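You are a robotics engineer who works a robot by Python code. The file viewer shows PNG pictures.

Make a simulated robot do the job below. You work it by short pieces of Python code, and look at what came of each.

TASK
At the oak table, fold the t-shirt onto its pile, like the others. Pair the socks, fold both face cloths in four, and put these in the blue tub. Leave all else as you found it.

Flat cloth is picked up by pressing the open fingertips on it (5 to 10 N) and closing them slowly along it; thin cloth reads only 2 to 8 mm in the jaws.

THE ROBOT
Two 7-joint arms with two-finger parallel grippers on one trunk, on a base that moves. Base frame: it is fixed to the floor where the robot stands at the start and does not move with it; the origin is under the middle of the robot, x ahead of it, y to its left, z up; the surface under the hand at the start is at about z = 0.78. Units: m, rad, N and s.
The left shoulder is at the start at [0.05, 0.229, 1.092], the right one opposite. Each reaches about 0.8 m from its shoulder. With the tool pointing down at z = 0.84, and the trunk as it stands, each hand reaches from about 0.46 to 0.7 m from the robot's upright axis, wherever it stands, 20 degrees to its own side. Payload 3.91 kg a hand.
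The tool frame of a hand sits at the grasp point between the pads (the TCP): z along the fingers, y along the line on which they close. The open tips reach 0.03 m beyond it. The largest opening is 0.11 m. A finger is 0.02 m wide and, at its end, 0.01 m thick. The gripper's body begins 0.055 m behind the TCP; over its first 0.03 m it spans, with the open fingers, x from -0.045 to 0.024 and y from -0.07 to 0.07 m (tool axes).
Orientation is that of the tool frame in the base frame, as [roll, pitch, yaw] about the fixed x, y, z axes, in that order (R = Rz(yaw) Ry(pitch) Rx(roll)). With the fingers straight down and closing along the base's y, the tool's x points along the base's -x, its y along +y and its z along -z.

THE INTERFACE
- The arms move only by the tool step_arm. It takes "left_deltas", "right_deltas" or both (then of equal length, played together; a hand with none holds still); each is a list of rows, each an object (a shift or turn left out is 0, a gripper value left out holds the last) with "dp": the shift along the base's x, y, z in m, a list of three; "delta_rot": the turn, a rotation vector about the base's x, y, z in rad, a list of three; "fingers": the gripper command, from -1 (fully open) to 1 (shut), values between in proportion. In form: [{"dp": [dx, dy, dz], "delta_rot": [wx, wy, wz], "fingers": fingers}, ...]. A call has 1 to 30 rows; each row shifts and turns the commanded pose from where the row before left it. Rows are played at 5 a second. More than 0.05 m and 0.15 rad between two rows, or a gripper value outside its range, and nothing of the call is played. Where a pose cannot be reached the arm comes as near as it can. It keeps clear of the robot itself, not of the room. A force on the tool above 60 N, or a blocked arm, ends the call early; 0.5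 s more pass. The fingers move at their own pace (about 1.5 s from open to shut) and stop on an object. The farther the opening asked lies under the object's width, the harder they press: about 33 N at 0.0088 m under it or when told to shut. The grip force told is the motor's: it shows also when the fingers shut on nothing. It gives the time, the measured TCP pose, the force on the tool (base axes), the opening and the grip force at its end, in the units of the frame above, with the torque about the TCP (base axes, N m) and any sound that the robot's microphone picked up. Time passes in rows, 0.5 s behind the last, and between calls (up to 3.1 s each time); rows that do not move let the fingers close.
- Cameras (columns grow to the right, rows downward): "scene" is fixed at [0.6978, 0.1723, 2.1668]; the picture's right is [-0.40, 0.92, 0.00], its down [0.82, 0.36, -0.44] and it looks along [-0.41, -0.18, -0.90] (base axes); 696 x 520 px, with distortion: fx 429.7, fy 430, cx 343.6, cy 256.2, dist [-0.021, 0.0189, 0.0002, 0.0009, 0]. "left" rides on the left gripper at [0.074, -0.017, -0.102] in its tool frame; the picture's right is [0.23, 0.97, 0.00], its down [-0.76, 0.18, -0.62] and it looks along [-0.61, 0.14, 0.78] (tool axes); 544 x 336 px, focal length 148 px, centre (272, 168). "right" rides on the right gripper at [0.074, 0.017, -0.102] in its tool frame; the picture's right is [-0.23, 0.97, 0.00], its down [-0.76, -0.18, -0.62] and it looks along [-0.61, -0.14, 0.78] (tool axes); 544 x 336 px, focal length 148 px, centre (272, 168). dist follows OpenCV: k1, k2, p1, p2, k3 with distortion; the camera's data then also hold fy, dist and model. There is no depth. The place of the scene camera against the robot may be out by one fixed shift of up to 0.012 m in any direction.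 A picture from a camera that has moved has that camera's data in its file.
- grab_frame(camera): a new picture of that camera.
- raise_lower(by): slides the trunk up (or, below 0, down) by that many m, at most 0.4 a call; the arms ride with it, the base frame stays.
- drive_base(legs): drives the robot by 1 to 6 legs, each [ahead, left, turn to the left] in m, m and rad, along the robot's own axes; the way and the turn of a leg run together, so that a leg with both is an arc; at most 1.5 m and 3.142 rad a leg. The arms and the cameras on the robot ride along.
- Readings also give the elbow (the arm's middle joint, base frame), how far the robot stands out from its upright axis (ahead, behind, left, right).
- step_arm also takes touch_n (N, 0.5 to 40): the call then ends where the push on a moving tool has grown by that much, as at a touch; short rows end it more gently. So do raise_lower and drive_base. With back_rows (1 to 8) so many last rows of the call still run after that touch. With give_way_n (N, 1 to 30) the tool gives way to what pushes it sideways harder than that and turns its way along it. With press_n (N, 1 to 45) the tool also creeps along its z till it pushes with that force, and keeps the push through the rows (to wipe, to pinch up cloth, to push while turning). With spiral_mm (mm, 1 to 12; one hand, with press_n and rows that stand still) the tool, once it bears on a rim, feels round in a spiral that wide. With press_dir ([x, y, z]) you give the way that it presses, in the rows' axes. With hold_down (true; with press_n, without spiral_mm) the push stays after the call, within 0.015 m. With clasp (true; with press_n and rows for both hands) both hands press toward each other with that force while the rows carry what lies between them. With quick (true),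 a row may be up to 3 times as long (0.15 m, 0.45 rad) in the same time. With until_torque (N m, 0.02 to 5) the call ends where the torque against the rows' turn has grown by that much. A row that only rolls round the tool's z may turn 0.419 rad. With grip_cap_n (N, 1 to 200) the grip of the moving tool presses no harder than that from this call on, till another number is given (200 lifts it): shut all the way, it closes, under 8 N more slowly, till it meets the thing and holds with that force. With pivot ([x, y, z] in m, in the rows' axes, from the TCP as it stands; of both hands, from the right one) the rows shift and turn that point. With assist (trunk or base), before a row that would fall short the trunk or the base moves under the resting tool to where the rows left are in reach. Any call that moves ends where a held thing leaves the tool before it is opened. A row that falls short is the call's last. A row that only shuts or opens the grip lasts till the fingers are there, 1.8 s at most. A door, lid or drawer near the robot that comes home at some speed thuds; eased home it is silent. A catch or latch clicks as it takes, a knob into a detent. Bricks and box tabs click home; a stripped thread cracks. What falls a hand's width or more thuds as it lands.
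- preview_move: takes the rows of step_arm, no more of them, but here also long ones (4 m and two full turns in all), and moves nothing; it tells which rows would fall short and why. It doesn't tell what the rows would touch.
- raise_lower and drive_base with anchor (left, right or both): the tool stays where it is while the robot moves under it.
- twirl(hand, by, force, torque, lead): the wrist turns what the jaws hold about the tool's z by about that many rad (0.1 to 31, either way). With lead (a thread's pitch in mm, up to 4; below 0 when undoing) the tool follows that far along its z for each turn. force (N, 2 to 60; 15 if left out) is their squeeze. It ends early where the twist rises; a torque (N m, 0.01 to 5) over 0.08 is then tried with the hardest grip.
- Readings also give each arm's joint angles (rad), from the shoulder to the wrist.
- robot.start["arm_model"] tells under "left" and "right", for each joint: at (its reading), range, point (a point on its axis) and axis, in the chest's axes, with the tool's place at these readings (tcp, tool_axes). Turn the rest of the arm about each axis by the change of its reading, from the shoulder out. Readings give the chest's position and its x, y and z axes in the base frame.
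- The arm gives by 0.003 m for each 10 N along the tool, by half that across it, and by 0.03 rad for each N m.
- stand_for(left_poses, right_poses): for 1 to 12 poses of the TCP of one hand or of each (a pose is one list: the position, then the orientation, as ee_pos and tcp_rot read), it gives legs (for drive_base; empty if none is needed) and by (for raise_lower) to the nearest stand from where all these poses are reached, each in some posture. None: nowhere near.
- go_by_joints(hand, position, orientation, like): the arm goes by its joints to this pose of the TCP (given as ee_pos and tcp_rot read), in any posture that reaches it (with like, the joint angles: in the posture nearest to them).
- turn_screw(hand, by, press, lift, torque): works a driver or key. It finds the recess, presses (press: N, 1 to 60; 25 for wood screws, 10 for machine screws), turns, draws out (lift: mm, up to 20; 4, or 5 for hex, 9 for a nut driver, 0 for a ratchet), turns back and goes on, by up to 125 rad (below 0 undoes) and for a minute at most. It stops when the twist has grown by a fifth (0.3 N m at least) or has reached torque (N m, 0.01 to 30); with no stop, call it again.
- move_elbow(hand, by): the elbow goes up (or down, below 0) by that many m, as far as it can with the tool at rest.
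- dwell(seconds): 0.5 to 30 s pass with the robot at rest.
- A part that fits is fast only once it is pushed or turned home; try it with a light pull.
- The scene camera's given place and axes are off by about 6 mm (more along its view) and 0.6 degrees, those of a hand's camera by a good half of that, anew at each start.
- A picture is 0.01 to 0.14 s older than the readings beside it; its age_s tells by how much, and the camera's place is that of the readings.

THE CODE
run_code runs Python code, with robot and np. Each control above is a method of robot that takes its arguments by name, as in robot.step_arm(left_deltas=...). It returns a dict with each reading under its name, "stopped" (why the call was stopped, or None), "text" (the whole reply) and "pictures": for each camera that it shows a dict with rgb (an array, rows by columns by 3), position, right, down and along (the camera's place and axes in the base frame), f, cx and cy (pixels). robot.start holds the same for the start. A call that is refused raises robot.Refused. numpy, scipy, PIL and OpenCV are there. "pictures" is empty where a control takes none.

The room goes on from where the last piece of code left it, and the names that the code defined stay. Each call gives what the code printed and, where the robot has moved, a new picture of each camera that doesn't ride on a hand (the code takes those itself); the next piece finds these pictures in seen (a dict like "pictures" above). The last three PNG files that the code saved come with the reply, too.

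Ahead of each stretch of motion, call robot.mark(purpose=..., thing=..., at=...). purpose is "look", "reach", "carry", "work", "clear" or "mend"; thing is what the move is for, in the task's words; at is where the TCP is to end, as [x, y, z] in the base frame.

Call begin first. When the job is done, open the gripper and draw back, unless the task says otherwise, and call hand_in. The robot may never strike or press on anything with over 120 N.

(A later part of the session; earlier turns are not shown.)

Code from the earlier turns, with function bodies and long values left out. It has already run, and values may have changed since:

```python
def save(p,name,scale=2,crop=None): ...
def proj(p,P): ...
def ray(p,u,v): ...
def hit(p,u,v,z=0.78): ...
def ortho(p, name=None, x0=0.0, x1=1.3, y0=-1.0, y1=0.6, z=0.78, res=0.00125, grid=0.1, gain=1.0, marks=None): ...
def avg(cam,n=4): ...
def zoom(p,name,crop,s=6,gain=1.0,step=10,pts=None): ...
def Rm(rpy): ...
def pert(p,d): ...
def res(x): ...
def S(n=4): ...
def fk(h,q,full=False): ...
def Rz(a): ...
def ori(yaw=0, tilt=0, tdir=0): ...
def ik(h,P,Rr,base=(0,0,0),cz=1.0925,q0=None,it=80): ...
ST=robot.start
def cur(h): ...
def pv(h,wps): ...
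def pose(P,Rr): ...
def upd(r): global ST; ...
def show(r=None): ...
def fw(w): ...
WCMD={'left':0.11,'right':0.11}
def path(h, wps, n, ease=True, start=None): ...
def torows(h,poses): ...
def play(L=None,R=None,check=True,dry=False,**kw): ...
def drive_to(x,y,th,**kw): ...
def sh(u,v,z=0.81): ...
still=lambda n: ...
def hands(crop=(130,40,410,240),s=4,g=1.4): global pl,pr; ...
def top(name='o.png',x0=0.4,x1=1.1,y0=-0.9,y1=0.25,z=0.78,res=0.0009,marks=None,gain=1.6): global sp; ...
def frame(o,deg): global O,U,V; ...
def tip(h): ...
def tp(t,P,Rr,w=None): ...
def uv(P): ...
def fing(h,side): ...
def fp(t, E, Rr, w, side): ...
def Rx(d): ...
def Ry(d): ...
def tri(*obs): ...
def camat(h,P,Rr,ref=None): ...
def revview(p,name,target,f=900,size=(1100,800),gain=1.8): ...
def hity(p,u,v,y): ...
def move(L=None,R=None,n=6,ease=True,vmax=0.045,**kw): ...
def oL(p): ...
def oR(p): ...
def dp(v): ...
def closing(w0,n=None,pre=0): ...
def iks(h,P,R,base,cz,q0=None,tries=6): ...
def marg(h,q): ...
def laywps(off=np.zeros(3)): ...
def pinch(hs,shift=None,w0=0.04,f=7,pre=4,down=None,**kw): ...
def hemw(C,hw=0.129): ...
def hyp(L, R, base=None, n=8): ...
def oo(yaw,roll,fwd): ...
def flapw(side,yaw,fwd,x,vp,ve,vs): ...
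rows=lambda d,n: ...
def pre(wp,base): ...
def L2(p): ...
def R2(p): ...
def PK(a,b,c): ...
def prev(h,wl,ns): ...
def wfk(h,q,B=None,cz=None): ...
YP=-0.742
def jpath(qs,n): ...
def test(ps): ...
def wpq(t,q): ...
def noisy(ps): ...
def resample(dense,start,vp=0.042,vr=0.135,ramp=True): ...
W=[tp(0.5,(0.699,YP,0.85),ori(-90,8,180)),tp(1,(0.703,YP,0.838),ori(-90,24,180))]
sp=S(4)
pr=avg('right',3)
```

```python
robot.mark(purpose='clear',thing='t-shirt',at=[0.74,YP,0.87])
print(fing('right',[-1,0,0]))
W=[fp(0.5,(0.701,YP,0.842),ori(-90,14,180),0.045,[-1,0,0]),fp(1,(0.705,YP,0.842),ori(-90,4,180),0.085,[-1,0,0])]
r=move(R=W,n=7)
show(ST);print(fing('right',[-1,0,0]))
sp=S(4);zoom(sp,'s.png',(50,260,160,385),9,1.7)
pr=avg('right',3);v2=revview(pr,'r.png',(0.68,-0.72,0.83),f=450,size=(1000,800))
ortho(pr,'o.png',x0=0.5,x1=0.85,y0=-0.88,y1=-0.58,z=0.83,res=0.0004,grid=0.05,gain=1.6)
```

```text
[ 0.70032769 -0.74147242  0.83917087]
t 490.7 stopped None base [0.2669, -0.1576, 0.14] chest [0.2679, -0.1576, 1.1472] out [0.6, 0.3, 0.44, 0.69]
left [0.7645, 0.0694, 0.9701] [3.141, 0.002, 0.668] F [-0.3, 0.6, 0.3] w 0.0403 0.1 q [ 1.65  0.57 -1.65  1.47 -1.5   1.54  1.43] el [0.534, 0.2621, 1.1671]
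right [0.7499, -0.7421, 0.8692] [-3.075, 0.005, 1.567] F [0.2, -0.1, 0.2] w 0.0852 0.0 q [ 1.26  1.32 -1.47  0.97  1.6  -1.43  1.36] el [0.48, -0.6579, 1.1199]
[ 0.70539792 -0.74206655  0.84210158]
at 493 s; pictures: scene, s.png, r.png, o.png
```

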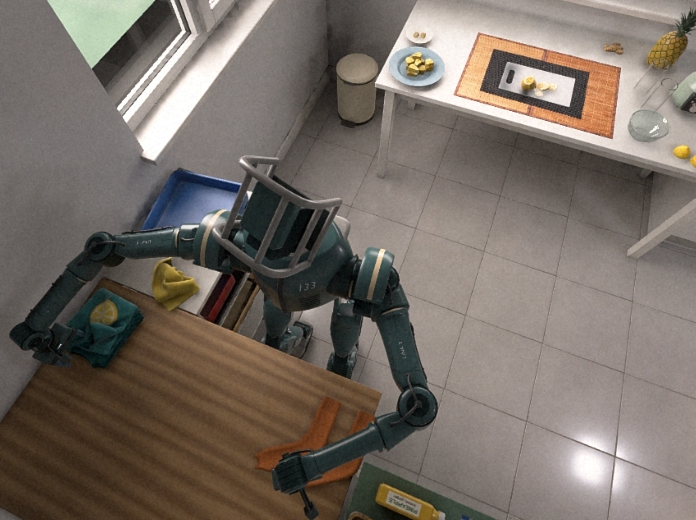

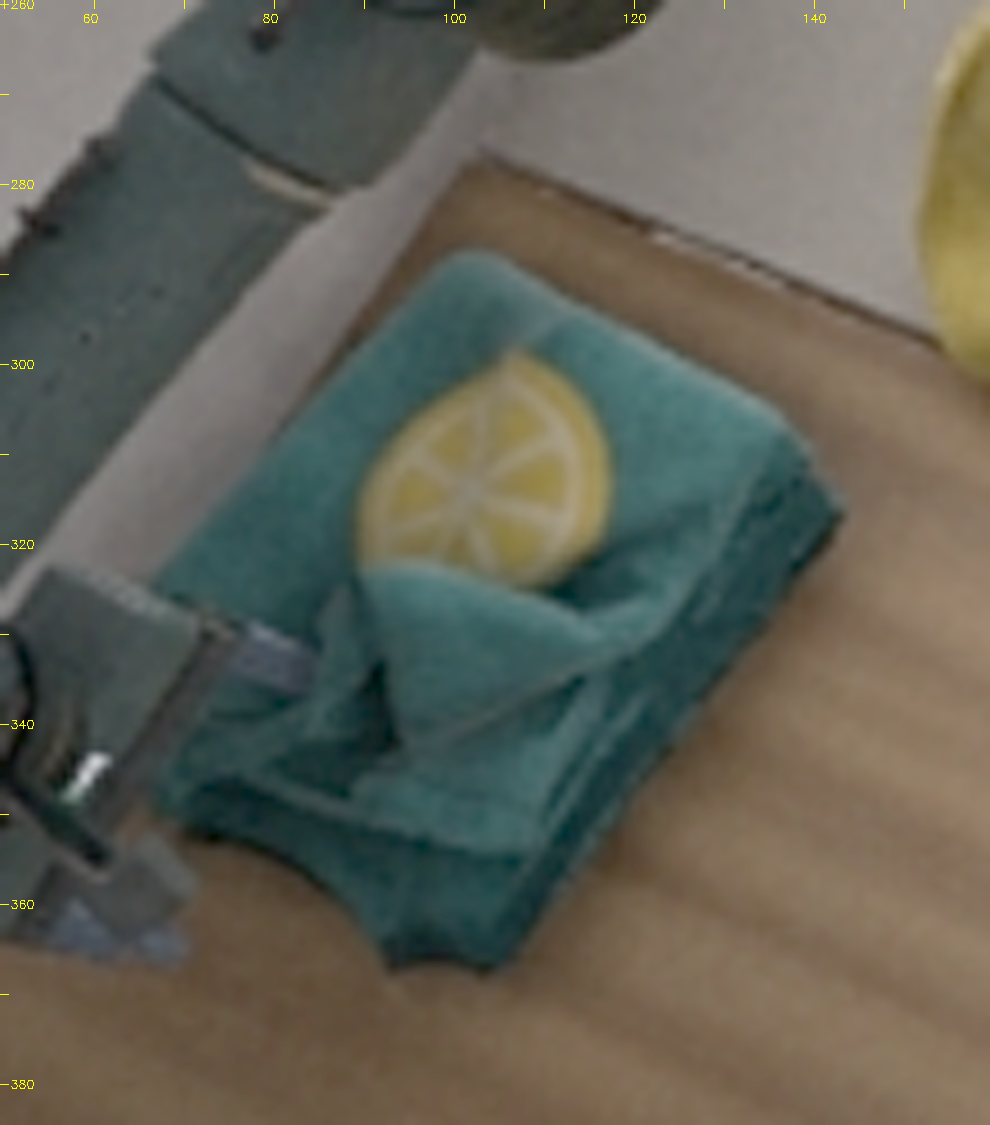

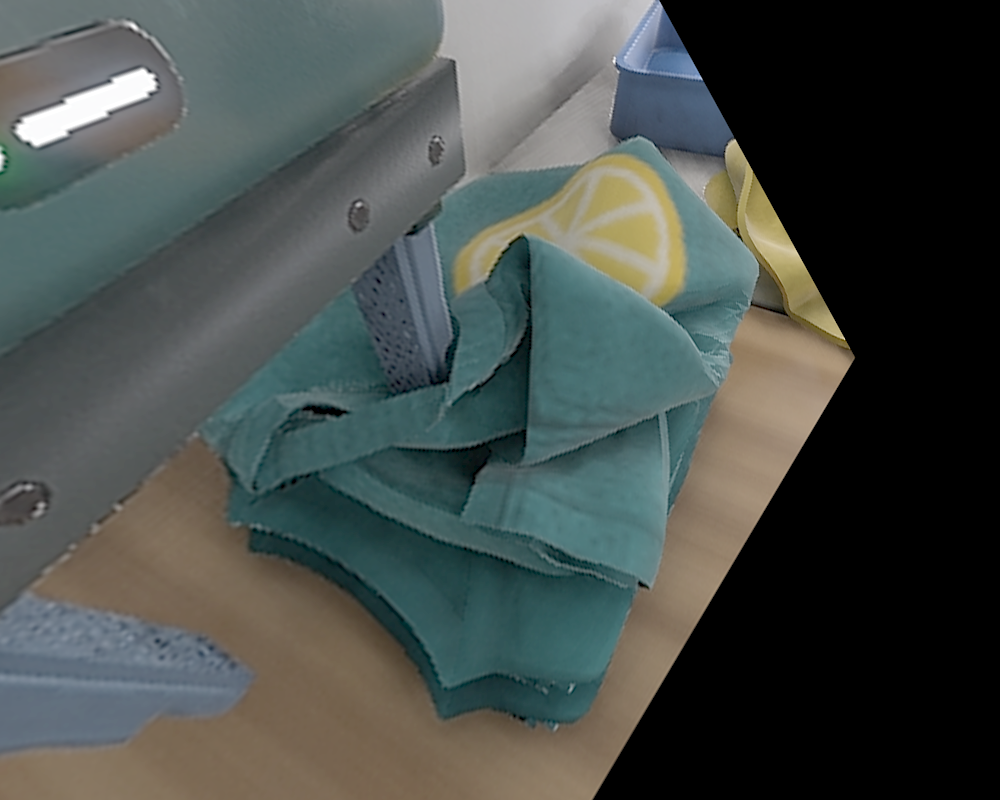

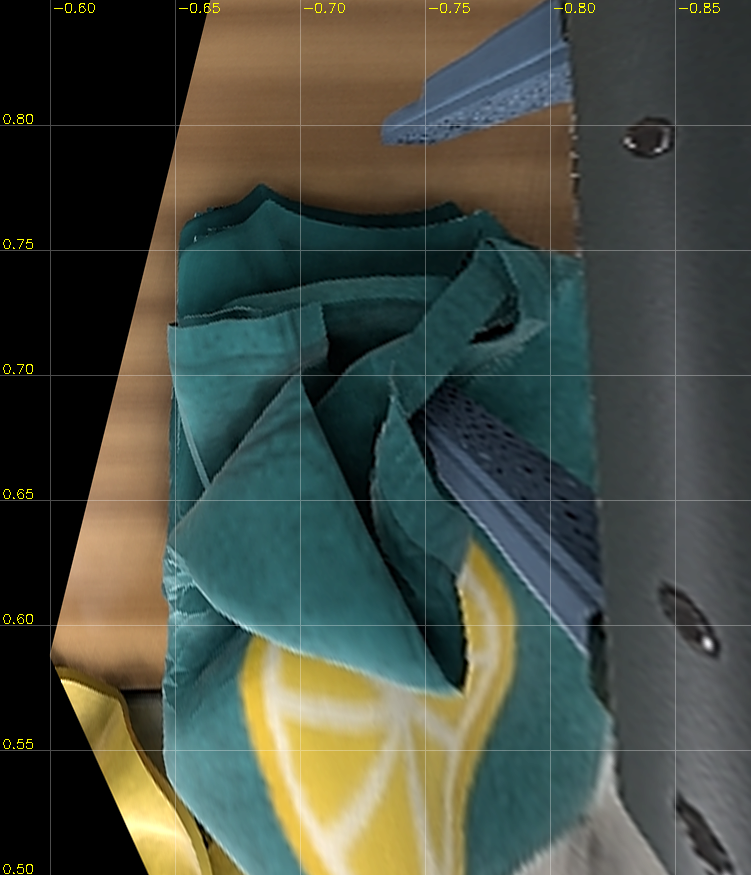

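```python
def rv2src(v,p,uv):
    D=v['along']+(uv[0]-v['cx'])*v['right']/v['f']+(uv[1]-v['cy'])*v['down']/v['f']
    return tuple(proj(p,[p['position']+D])[0])
for a,b in (((527,237),(89.5,323)),((525,463),(94,343)),((720,385),(119,331)),((650,585),(109,354)),((255,490),(70,347)),((640,140),(111,295)),((755,275),(137,307))):
    print(a,b,tri((pr,rv2src(v2,pr,a)),(sp,b)))
```

```text
(527, 237) (89.5, 323) (array([ 0.6651, -0.7192,  0.8933]), [0.0002, 0.0002])
(525, 463) (94, 343) (array([ 0.7104, -0.6947,  0.8494]), [0.0002, 0.0002])
(720, 385) (119, 331) (array([ 0.6463, -0.6488,  0.8454]), [0.0003, 0.0003])
(650, 585) (109, 354) (array([ 0.7182, -0.646 ,  0.824 ]), [0.0012, 0.0012])
(255, 490) (70, 347) (array([ 0.7529, -0.7748,  0.8261]), [0.0021, 0.0021])
(640, 140) (111, 295) (array([ 0.5618, -0.7178,  0.8853]), [0.003, 0.003])
(755, 275) (137, 307) (array([ 0.5559, -0.6487,  0.8352]), [0.0021, 0.0021])
at 493 s; pictures: none, as the robot has not moved
```

```python
robot.mark(purpose='work',thing='t-shirt',at=[0.80,-0.66,0.89])
Nn=[-1,0,0]
W=[fp(0.25,(0.668,-0.752,0.862),ori(-90,10,0),0.085,Nn),fp(0.45,(0.672,-0.715,0.86),ori(-90,12,0),0.085,Nn),fp(0.65,(0.70,-0.685,0.852),ori(-90,8,0),0.085,Nn),fp(0.85,(0.74,-0.665,0.845),ori(-90,0,0),0.085,Nn),fp(1,(0.765,-0.655,0.862),ori(-90,0,0),0.085,Nn)]
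r=move(R=W,n=13)
show(ST);print(fing('right',[-1,0,0]))
sp=S(4);zoom(sp,'s.png',(50,260,160,385),9,1.7)
pr=avg('right',3);v2=revview(pr,'r.png',(0.68,-0.74,0.83),f=600,size=(1000,800))
```

```text
t 495.8 stopped None base [0.2669, -0.1576, 0.14] chest [0.268, -0.1576, 1.147] out [0.6, 0.3, 0.44, 0.61]
left [0.7645, 0.0694, 0.9701] [3.141, 0.002, 0.668] F [-0.3, 0.6, 0.2] w 0.0403 0.1 q [ 1.65  0.57 -1.65  1.47 -1.5   1.54  1.43] el [0.534, 0.2621, 1.1671]
right [0.8076, -0.6549, 0.8918] [3.14, -0.002, 1.572] F [-0.2, -0.2, 0.2] w 0.0852 0.0 q [ 1.34  1.22 -1.45  1.11  1.55 -1.44  1.59] el [0.509, -0.642, 1.12]
[ 0.76504779 -0.65489108  0.86173225]
at 496 s; pictures: scene, s.png, r.png
```

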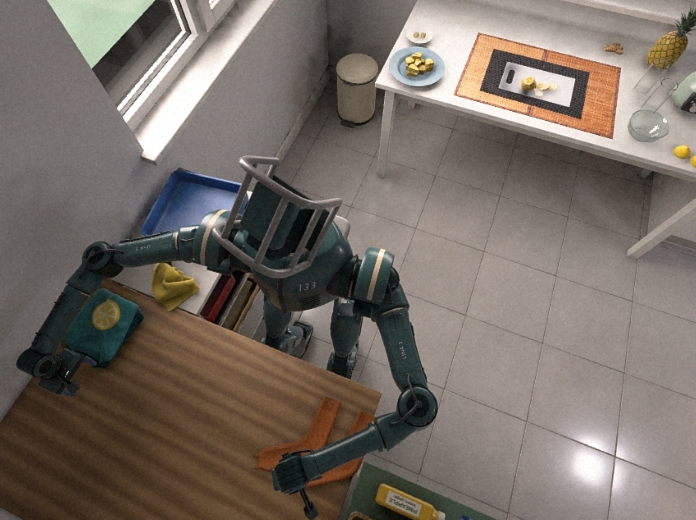

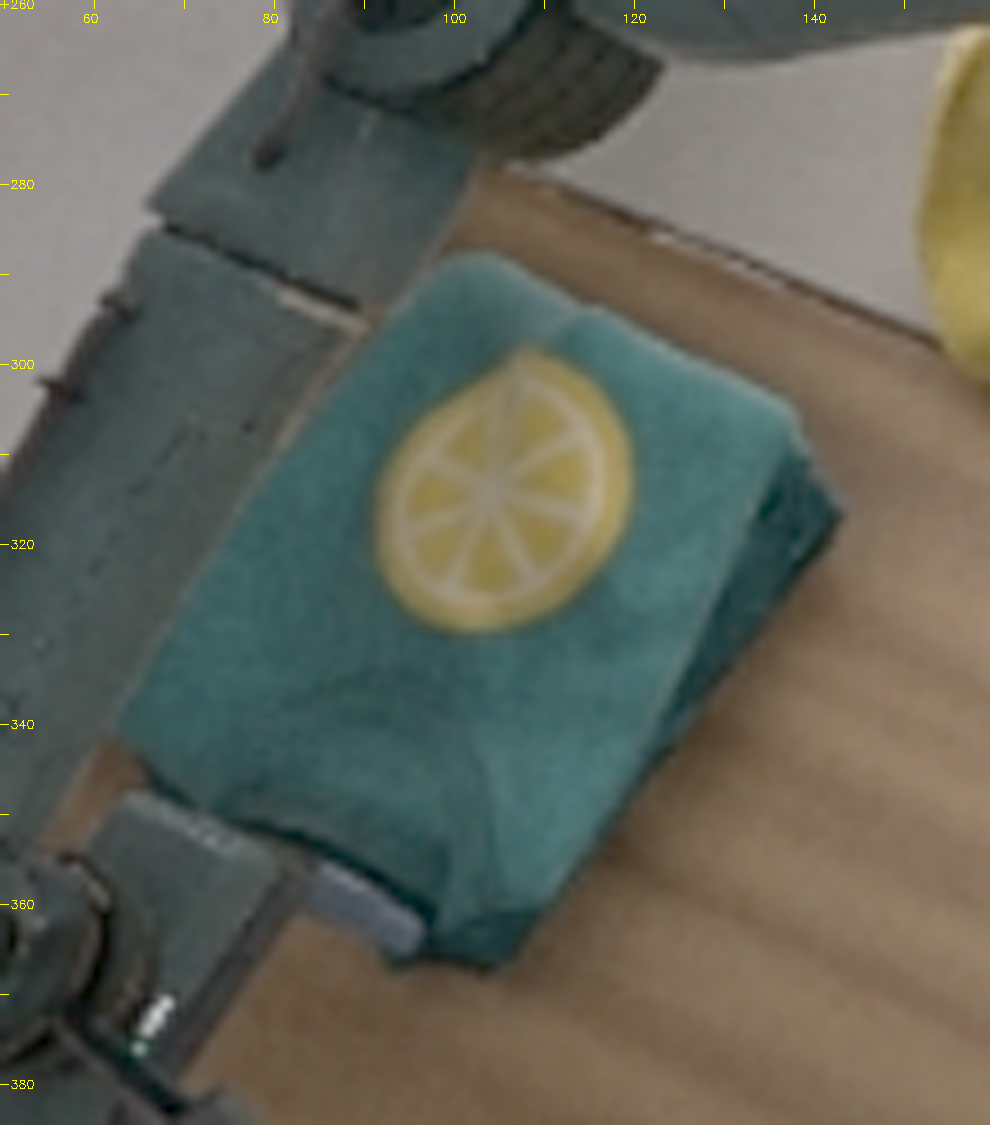

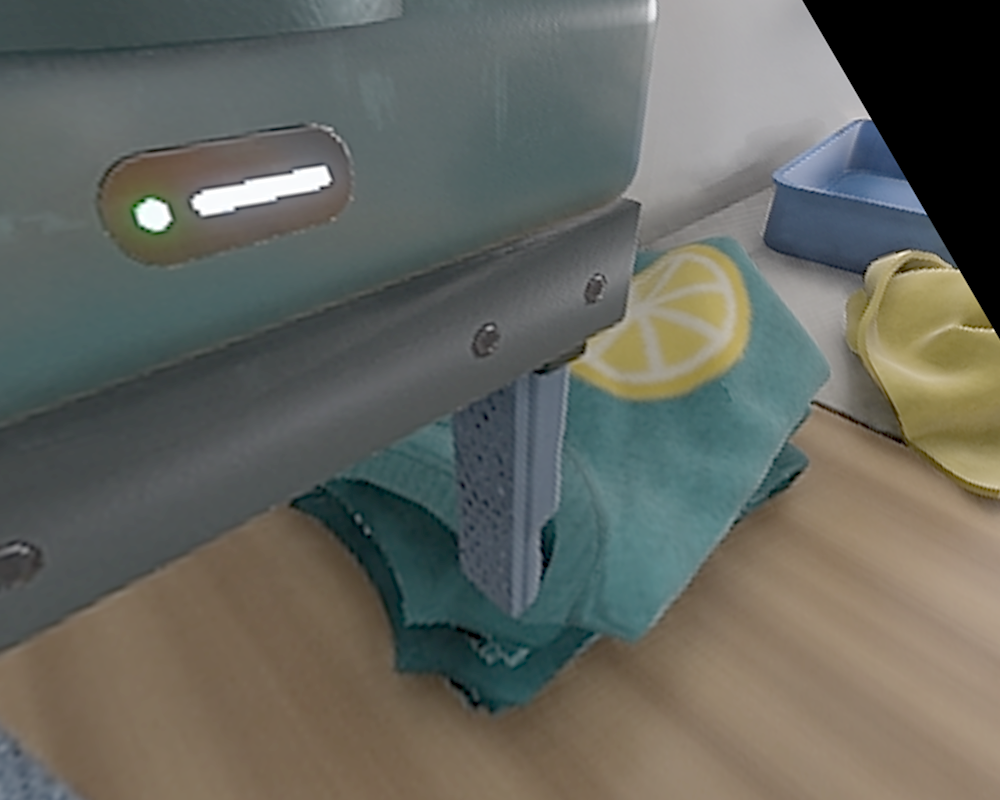

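```python
for a,b in (((640,638),(110,361)),((830,372),(137.5,305.5)),((735,238),(115,294)),((697,244),(108,298.5)),((650,400),(104,330)),((690,320),(104,314))):
    print(a,b,tri((pr,rv2src(v2,pr,a)),(sp,b)))
ortho(sp,'o.png',x0=0.48,x1=0.82,y0=-0.88,y1=-0.58,z=0.835,res=0.0004,grid=0.05,gain=1.7)
```

```text
(640, 638) (110, 361) (array([ 0.7346, -0.6217,  0.8395]), [0.0023, 0.0023])
(830, 372) (137.5, 305.5) (array([ 0.5501, -0.6513,  0.8325]), [0.0025, 0.0025])
(735, 238) (115, 294) (array([ 0.5526, -0.7126,  0.8806]), [0.002, 0.002])
(697, 244) (108, 298.5) (array([ 0.5743, -0.7212,  0.882 ]), [0.0034, 0.0034])
(650, 400) (104, 330) (array([ 0.6636, -0.6792,  0.8609]), [0.0049, 0.0049])
(690, 320) (104, 314) (array([ 0.6212, -0.6971,  0.8751]), [0.0097, 0.0097])
at 496 s; pictures: o.png
```

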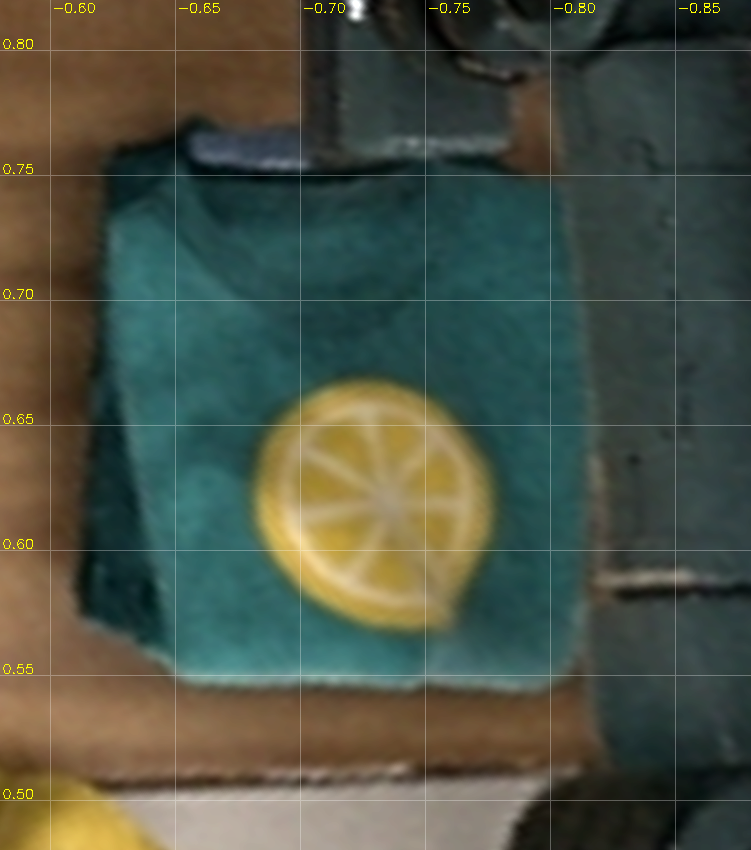

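```python
robot.mark(purpose='work',thing='t-shirt',at=[0.63,-0.745,0.86])
Rv=ori(-90)
W=[fp(0.3,(0.71,-0.675,0.90),Rv,0.10,Nn),fp(0.75,(0.585,-0.708,0.905),Rv,0.11,Nn),fp(1,(0.575,-0.714,0.884),Rv,0.11,Nn)]
r=move(R=W,n=8)
W=[fp(0.45,(0.575,-0.728,0.86),Rv,0.11,Nn),fp(0.8,(0.575,-0.742,0.836),Rv,0.11,Nn),fp(1,(0.575,-0.746,0.822),Rv,0.11,Nn)]
r=move(R=W,n=10,ease=False,touch_n=5)
show(ST);print(fing('right',[-1,0,0]))
sp=S(4);zoom(sp,'s.png',(50,260,160,385),9,1.7)
pr=avg('right',3);v2=revview(pr,'r.png',(0.64,-0.73,0.83),f=420,size=(1000,800))
```

```text
STOPPED stopped in row 10 (right hand): the force on the tool changed by as much as was asked; the commanded pose now lies on the row's line, as far along as the tool got
t 501.5 stopped stopped in row 10 (right hand): the force on the tool changed by as much as was asked; the commanded pose now lies on the row's line, as far along as the tool got base [0.2669, -0.1576, 0.14] chest [0.2675, -0.157, 1.1466] out [0.6, 0.3, 0.44, 0.67]
left [0.7643, 0.0697, 0.9699] [3.14, 0.002, 0.668] F [-0.4, 0.6, 0.3] w 0.0403 0.0 q [ 1.65  0.57 -1.65  1.47 -1.5   1.54  1.43] el [0.534, 0.2621, 1.1671]
right [0.6303, -0.7417, 0.8658] [-3.14, 0.005, 1.573] F [0.1, 0.1, 2.8] w 0.1098 0.1 q [ 1.26  1.76 -1.63  1.52  1.65 -1.22  1.45] el [0.3529, -0.6879, 1.157]
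[ 0.57535275 -0.74197065  0.83588785]
at 502 s; pictures: scene, s.png, r.png
```

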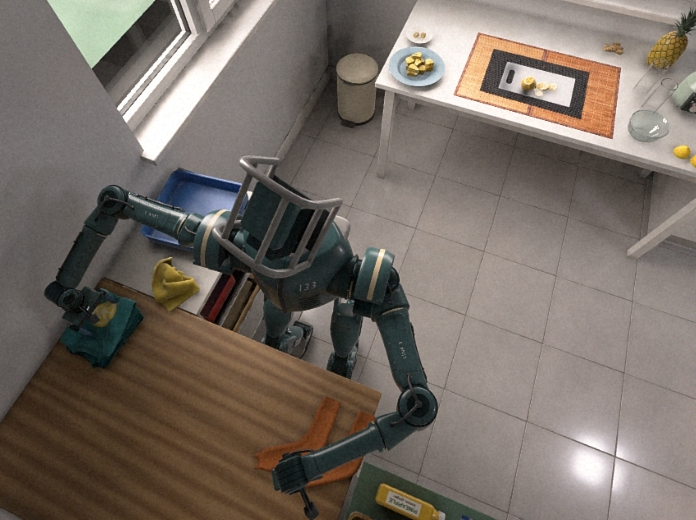

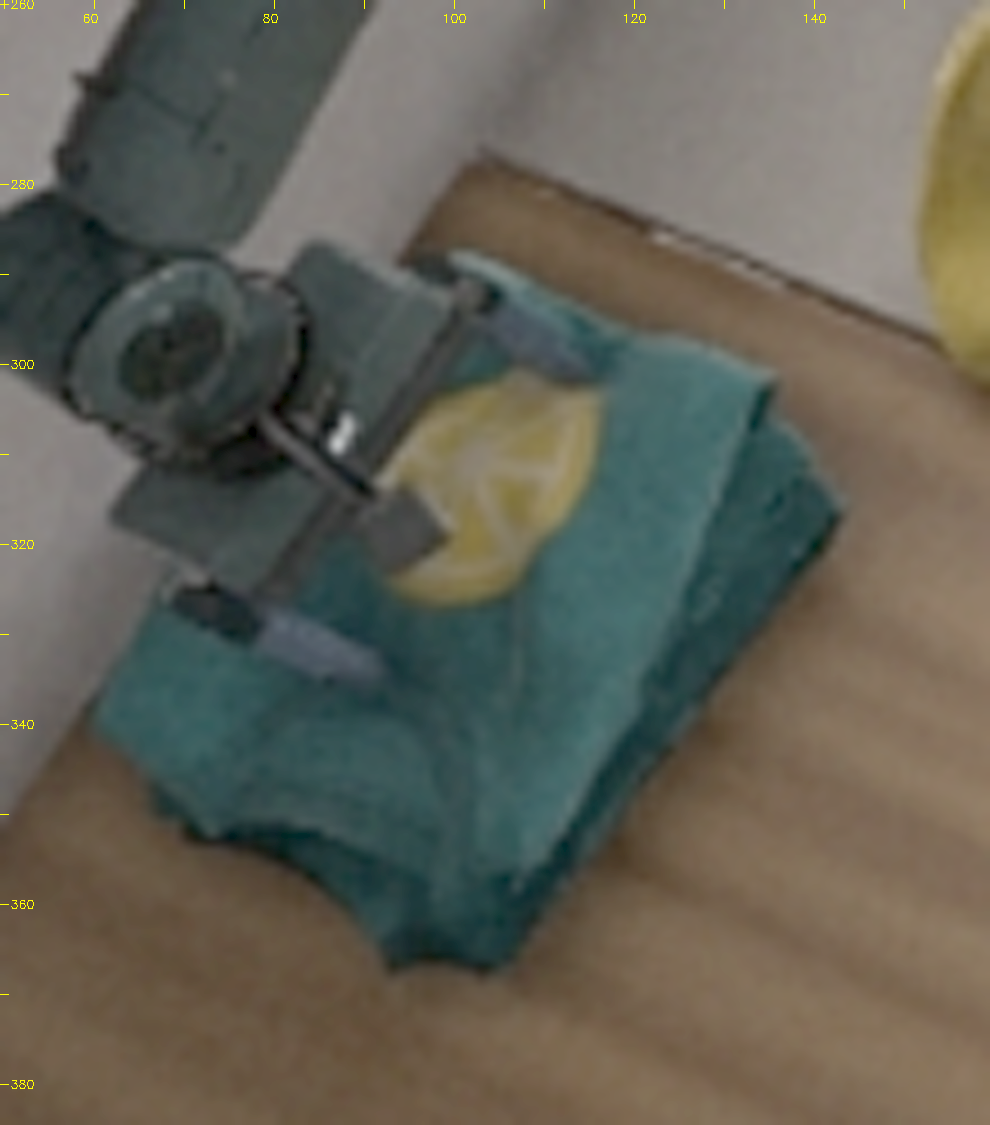

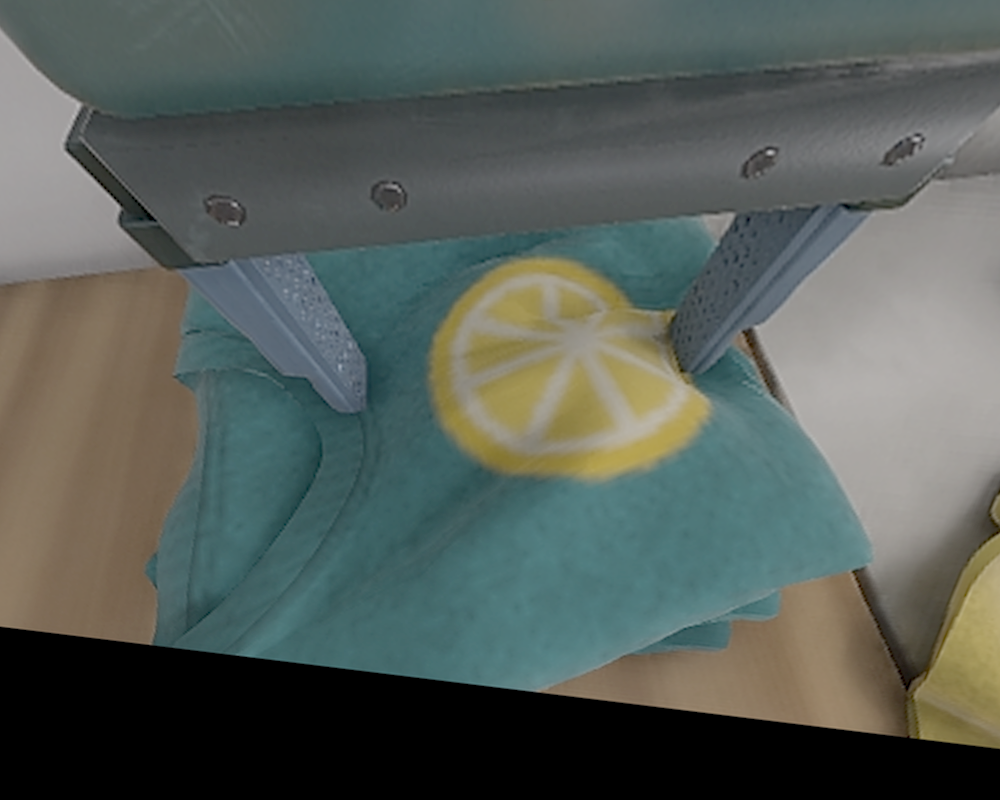

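```python
robot.mark(purpose='clear',thing='t-shirt',at=[0.63,-0.62,0.96])
W=[tp(0.4,(0.63,-0.738,0.89),Rv),tp(1,(0.63,-0.62,0.93),ori(-90,15,-90),0.06)]
r=move(R=W,n=7)
show(ST)
sp=S(4);zoom(sp,'s.png',(50,260,160,385),9,1.7)
pr=avg('right',3);v2=revview(pr,'r.png',(0.65,-0.73,0.83),f=750,size=(1000,800))
ortho(pr,'o.png',x0=0.48,x1=0.82,y0=-0.88,y1=-0.58,z=0.835,res=0.0004,grid=0.05,gain=1.7)
```

```text
t 503.6 stopped None base [0.2669, -0.1576, 0.14] chest [0.2677, -0.1575, 1.1467] out [0.6, 0.3, 0.44, 0.6]
left [0.7644, 0.0692, 0.9702] [3.141, 0.002, 0.668] F [-0.4, 0.6, 0.3] w 0.0403 0.0 q [ 1.65  0.57 -1.65  1.47 -1.5   1.54  1.43] el [0.534, 0.2621, 1.1671]
right [0.6292, -0.6129, 0.9582] [3.138, 0.258, 1.564] F [-0.3, -0.3, 0.4] w 0.0597 0.1 q [ 1.26  1.76 -1.32  2.11  1.36 -1.62  2.07] el [0.355, -0.6879, 1.1631]
at 504 s; pictures: scene, s.png, r.png, o.png
```

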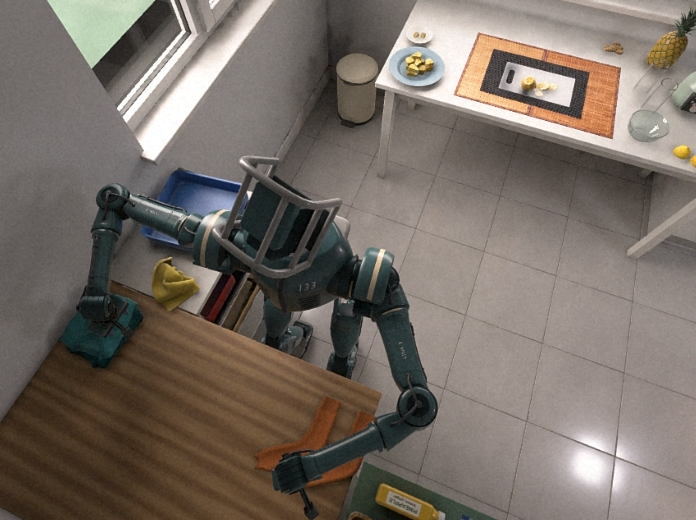

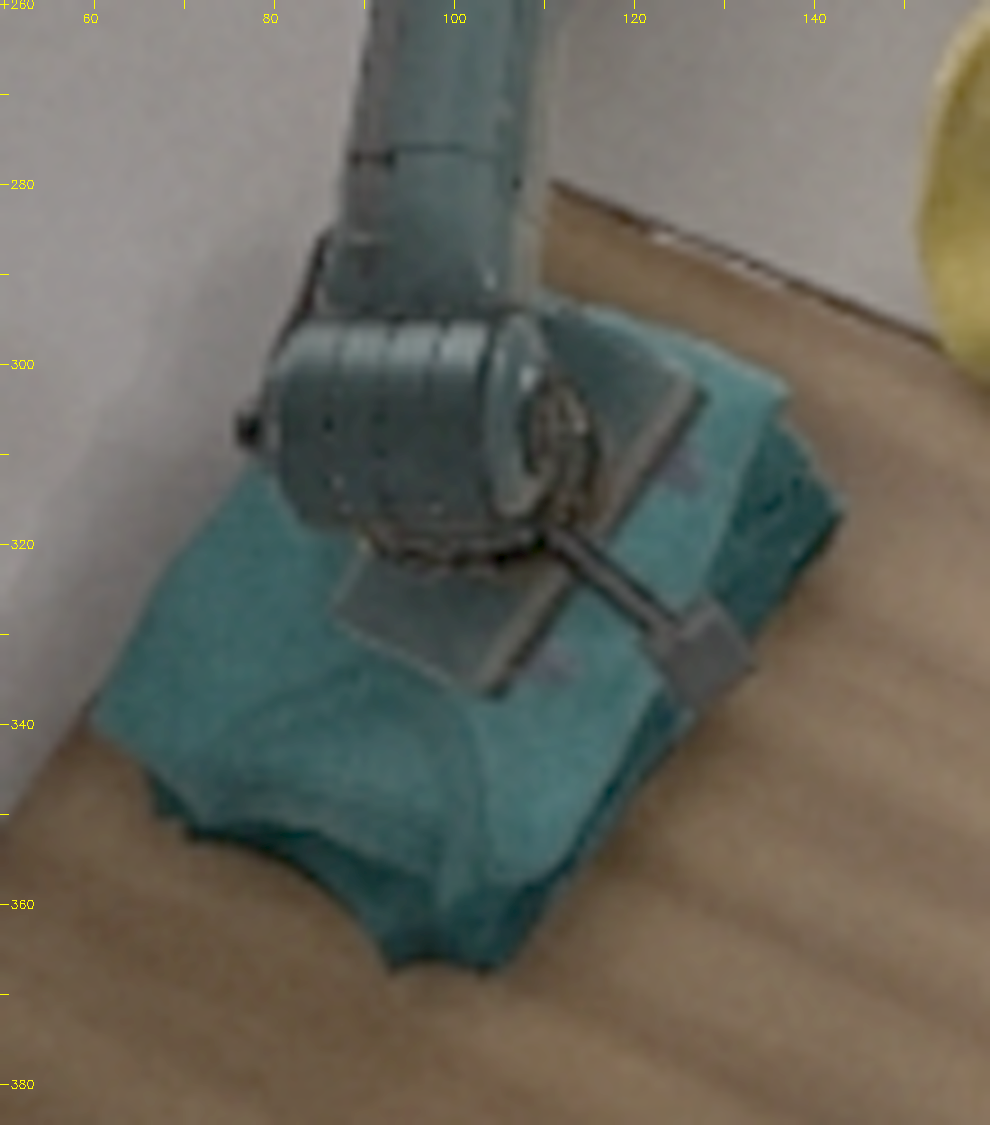

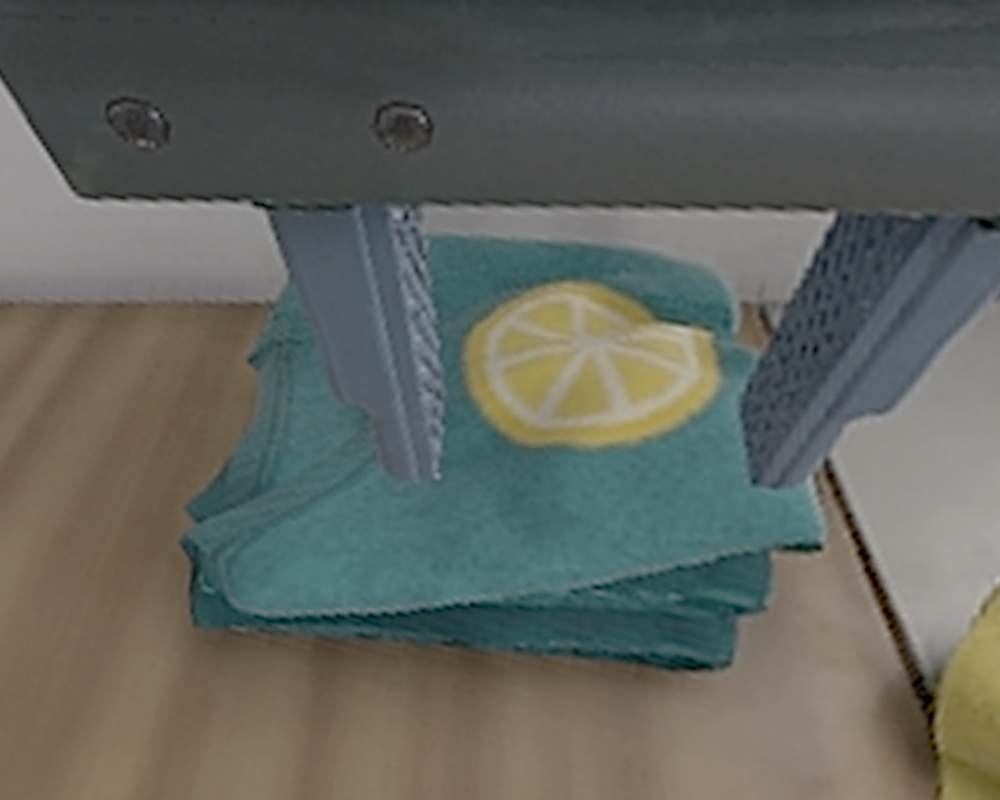

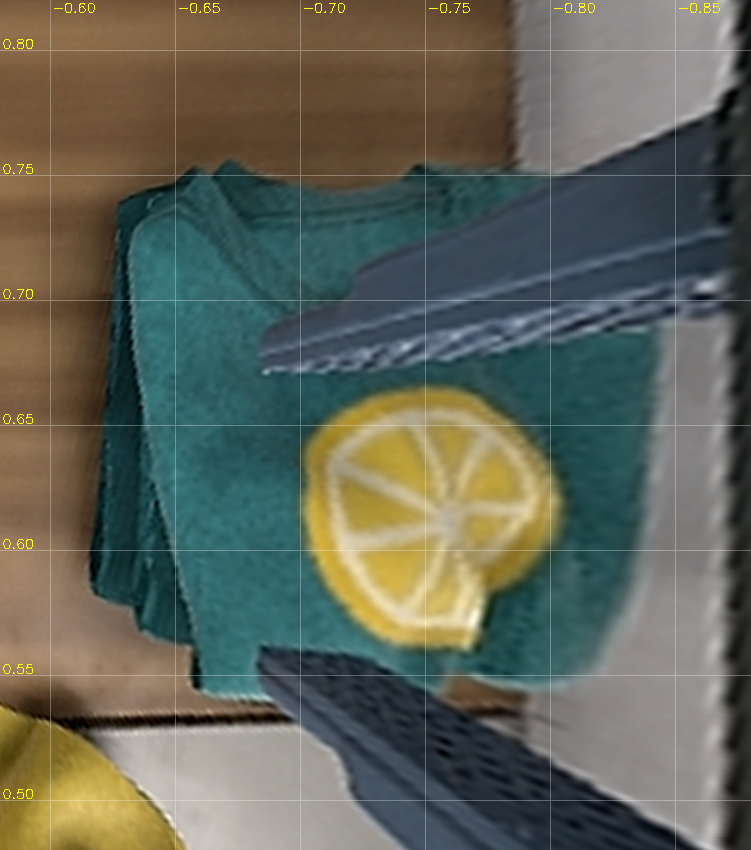

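```python
pr_sh=pr;v_sh=v2
for a,b in (((822,546),(137,303.5)),((240,610),(109,358)),((183,543),(98.5,362)),((248,358),(73,351)),((600,578),(127,328)),((430,235),(64,331))):
    print(a,b,tri((pr,rv2src(v2,pr,a)),(sp,b)))
v3=revview(pr,'r.png',(0.57,-0.75,0.84),f=1700,size=(1100,900),gain=2.0)
```

```text
(822, 546) (137, 303.5) (array([ 0.545 , -0.658 ,  0.8359]), [0.0001, 0.0001])
(240, 610) (109, 358) (array([ 0.7295, -0.6359,  0.8279]), [0.0008, 0.0008])
(183, 543) (98.5, 362) (array([ 0.7528, -0.6563,  0.8327]), [0.0016, 0.0016])
(248, 358) (73, 351) (array([ 0.758 , -0.7543,  0.8285]), [0.0009, 0.0009])
(600, 578) (127, 328) (array([ 0.6341, -0.5676,  0.9544]), [0.0019, 0.0019])
(430, 235) (64, 331) (array([ 0.7012, -0.8147,  0.8477]), [0.0178, 0.0178])
at 504 s; pictures: r.png
```

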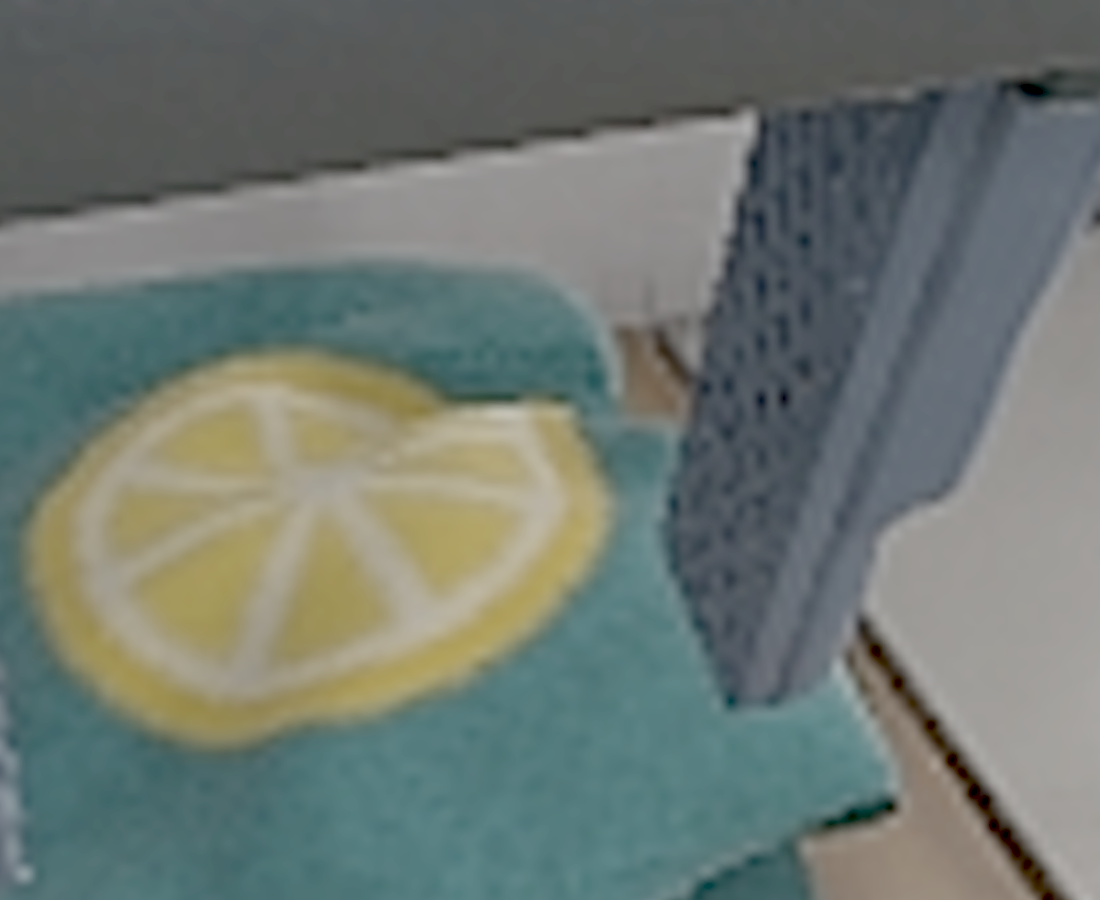

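```python
robot.mark(purpose='reach',thing='t-shirt',at=[0.555,-0.745,0.925])
W=[tp(1,(0.565,-0.745,0.90),ori(0,15,0),0.05)]
r=move(R=W,n=11)
show(ST)
sp=S(4);zoom(sp,'s.png',(50,260,160,385),9,1.7)
pr=avg('right',3);v2=revview(pr,'r.png',(0.58,-0.74,0.83),f=800,size=(1000,800))
ortho(pr,'o.png',x0=0.48,x1=0.82,y0=-0.88,y1=-0.58,z=0.84,res=0.0004,grid=0.05,gain=1.7)
```

```text
t 507.1 stopped None base [0.2669, -0.1576, 0.14] chest [0.2679, -0.1575, 1.1473] out [0.6, 0.3, 0.44, 0.68]
left [0.7645, 0.0694, 0.97] [3.141, 0.002, 0.668] F [-0.3, 0.6, 0.2] w 0.0403 0.0 q [ 1.65  0.57 -1.65  1.47 -1.5   1.54  1.43] el [0.534, 0.2621, 1.1671]
right [0.5571, -0.7455, 0.9283] [-3.14, 0.267, -3.14] F [0.0, -0.2, 0.0] w 0.0517 0.0 q [ 1.38  2.19 -1.62  1.84  1.69 -1.08 -0.25] el [0.2262, -0.6609, 1.1779]
at 507 s; pictures: scene, s.png, r.png, o.png
```

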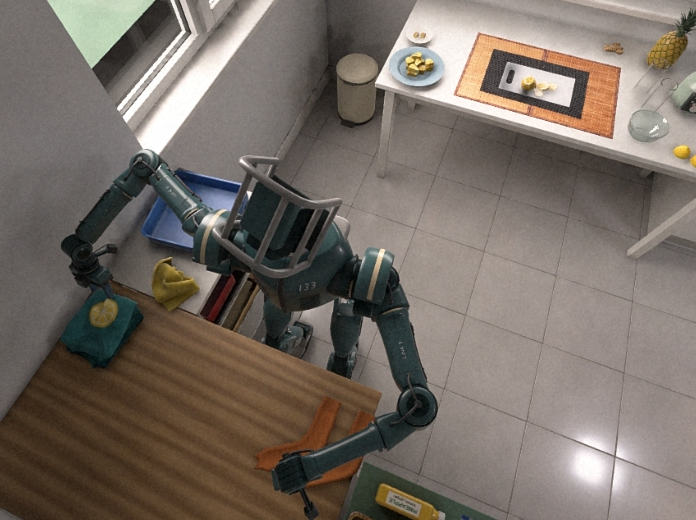

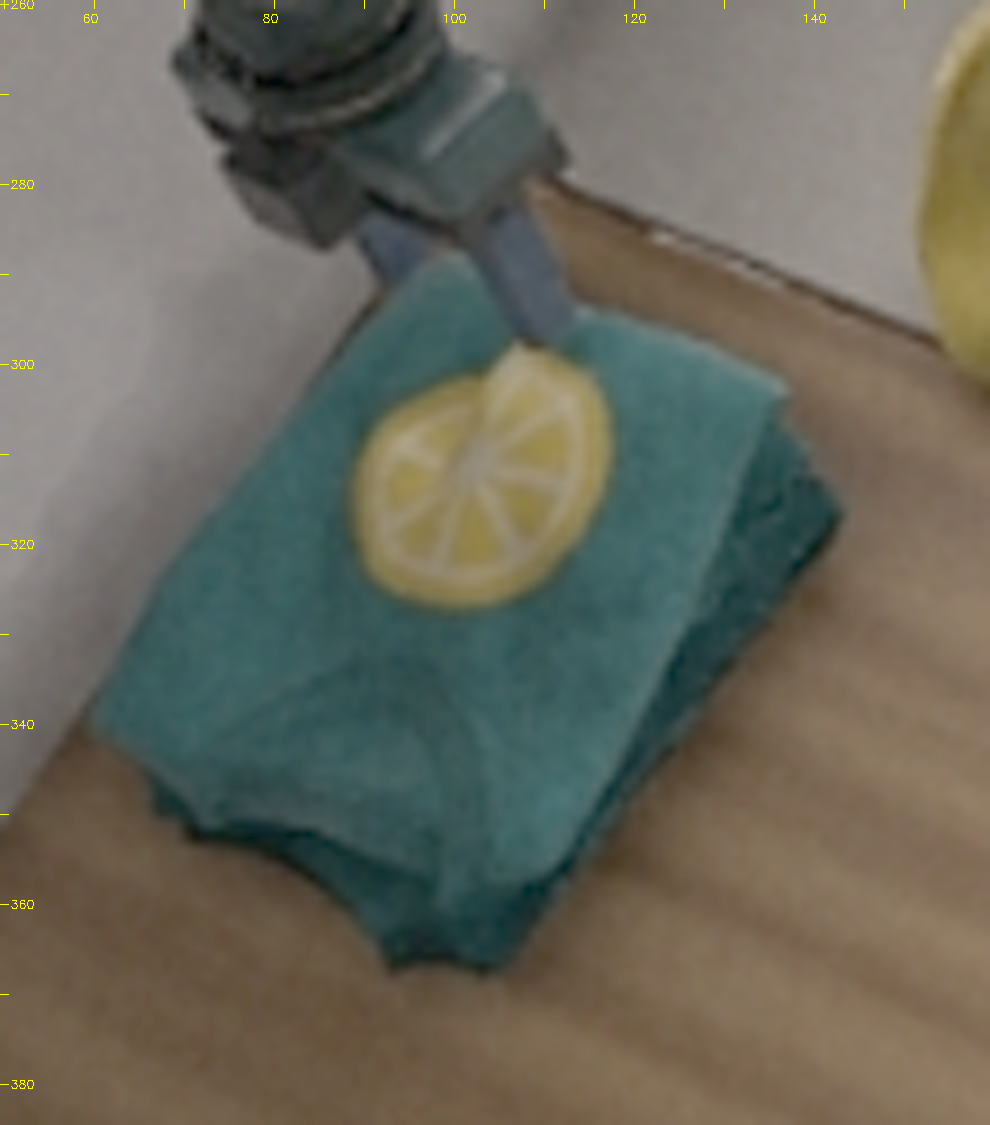

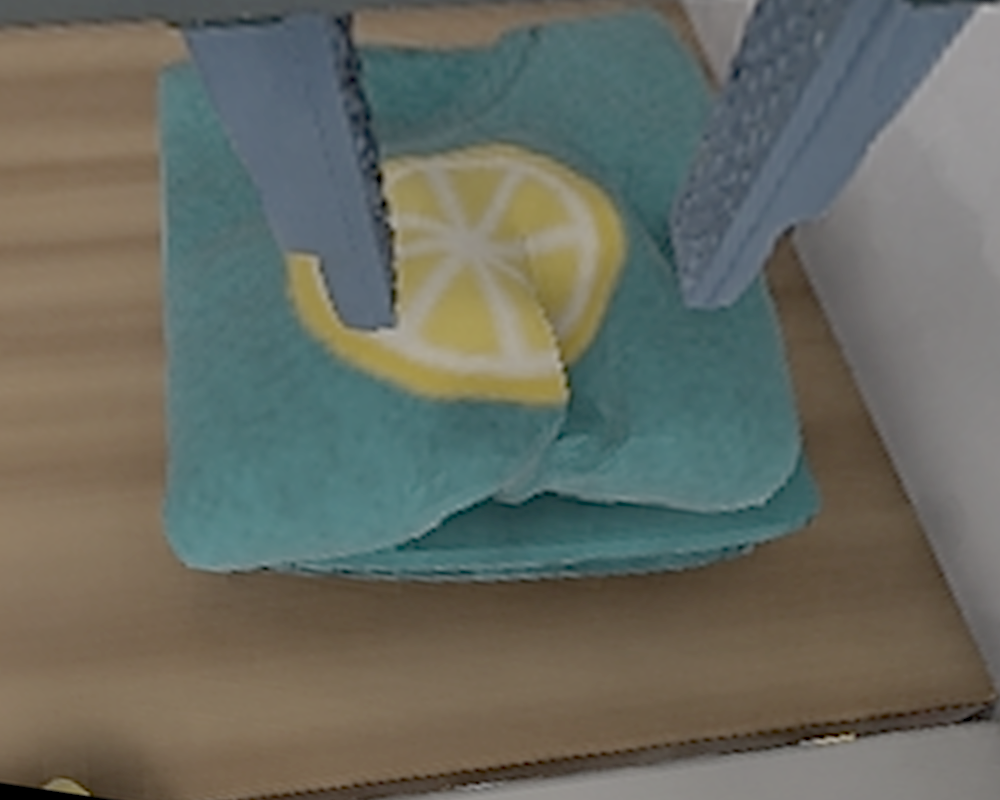

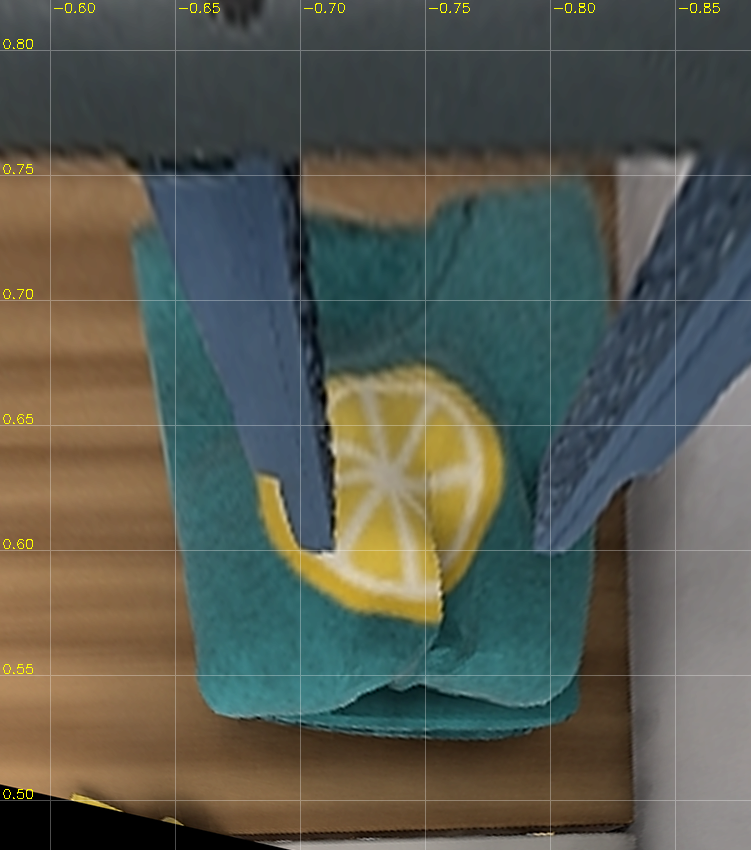

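```python
robot.mark(purpose='work',thing='t-shirt',at=[0.56,-0.745,0.862])
R10=ori(0,8,0)
r=move(R=[tp(1,(0.564,-0.745,0.838),R10,0.064)],n=5)
rw=still(5)+[{'dp':[0,0,0],'fingers':fw(w)} for w in np.linspace(0.07,0.10,6)]+still(1)
r=upd(robot.step_arm(right_deltas=rw,press_n=3,press_dir=[0,0,-1]));WCMD['right']=0.10
show(ST);print(tip('right'))
pr=avg('right',3);v2=revview(pr,'r.png',(0.58,-0.74,0.83),f=600,size=(1000,800))
```

```text
t 516.7 stopped None base [0.2669, -0.1576, 0.14] chest [0.2678, -0.1574, 1.1473] out [0.6, 0.3, 0.44, 0.68]
left [0.7644, 0.0695, 0.9701] [3.14, 0.002, 0.668] F [-0.3, 0.6, 0.2] w 0.0403 0.1 q [ 1.65  0.57 -1.65  1.47 -1.5   1.54  1.43] el [0.534, 0.2621, 1.1668]
right [0.5597, -0.7447, 0.8643] [3.14, 0.133, -3.14] F [0.1, -0.4, 2.2] w 0.0994 0.0 q [ 1.31  2.04 -1.75  1.74  1.65 -1.02 -0.2 ] el [0.269, -0.676, 1.176]
[ 0.56367816 -0.74464588  0.83456498]
at 517 s; pictures: scene, r.png
```

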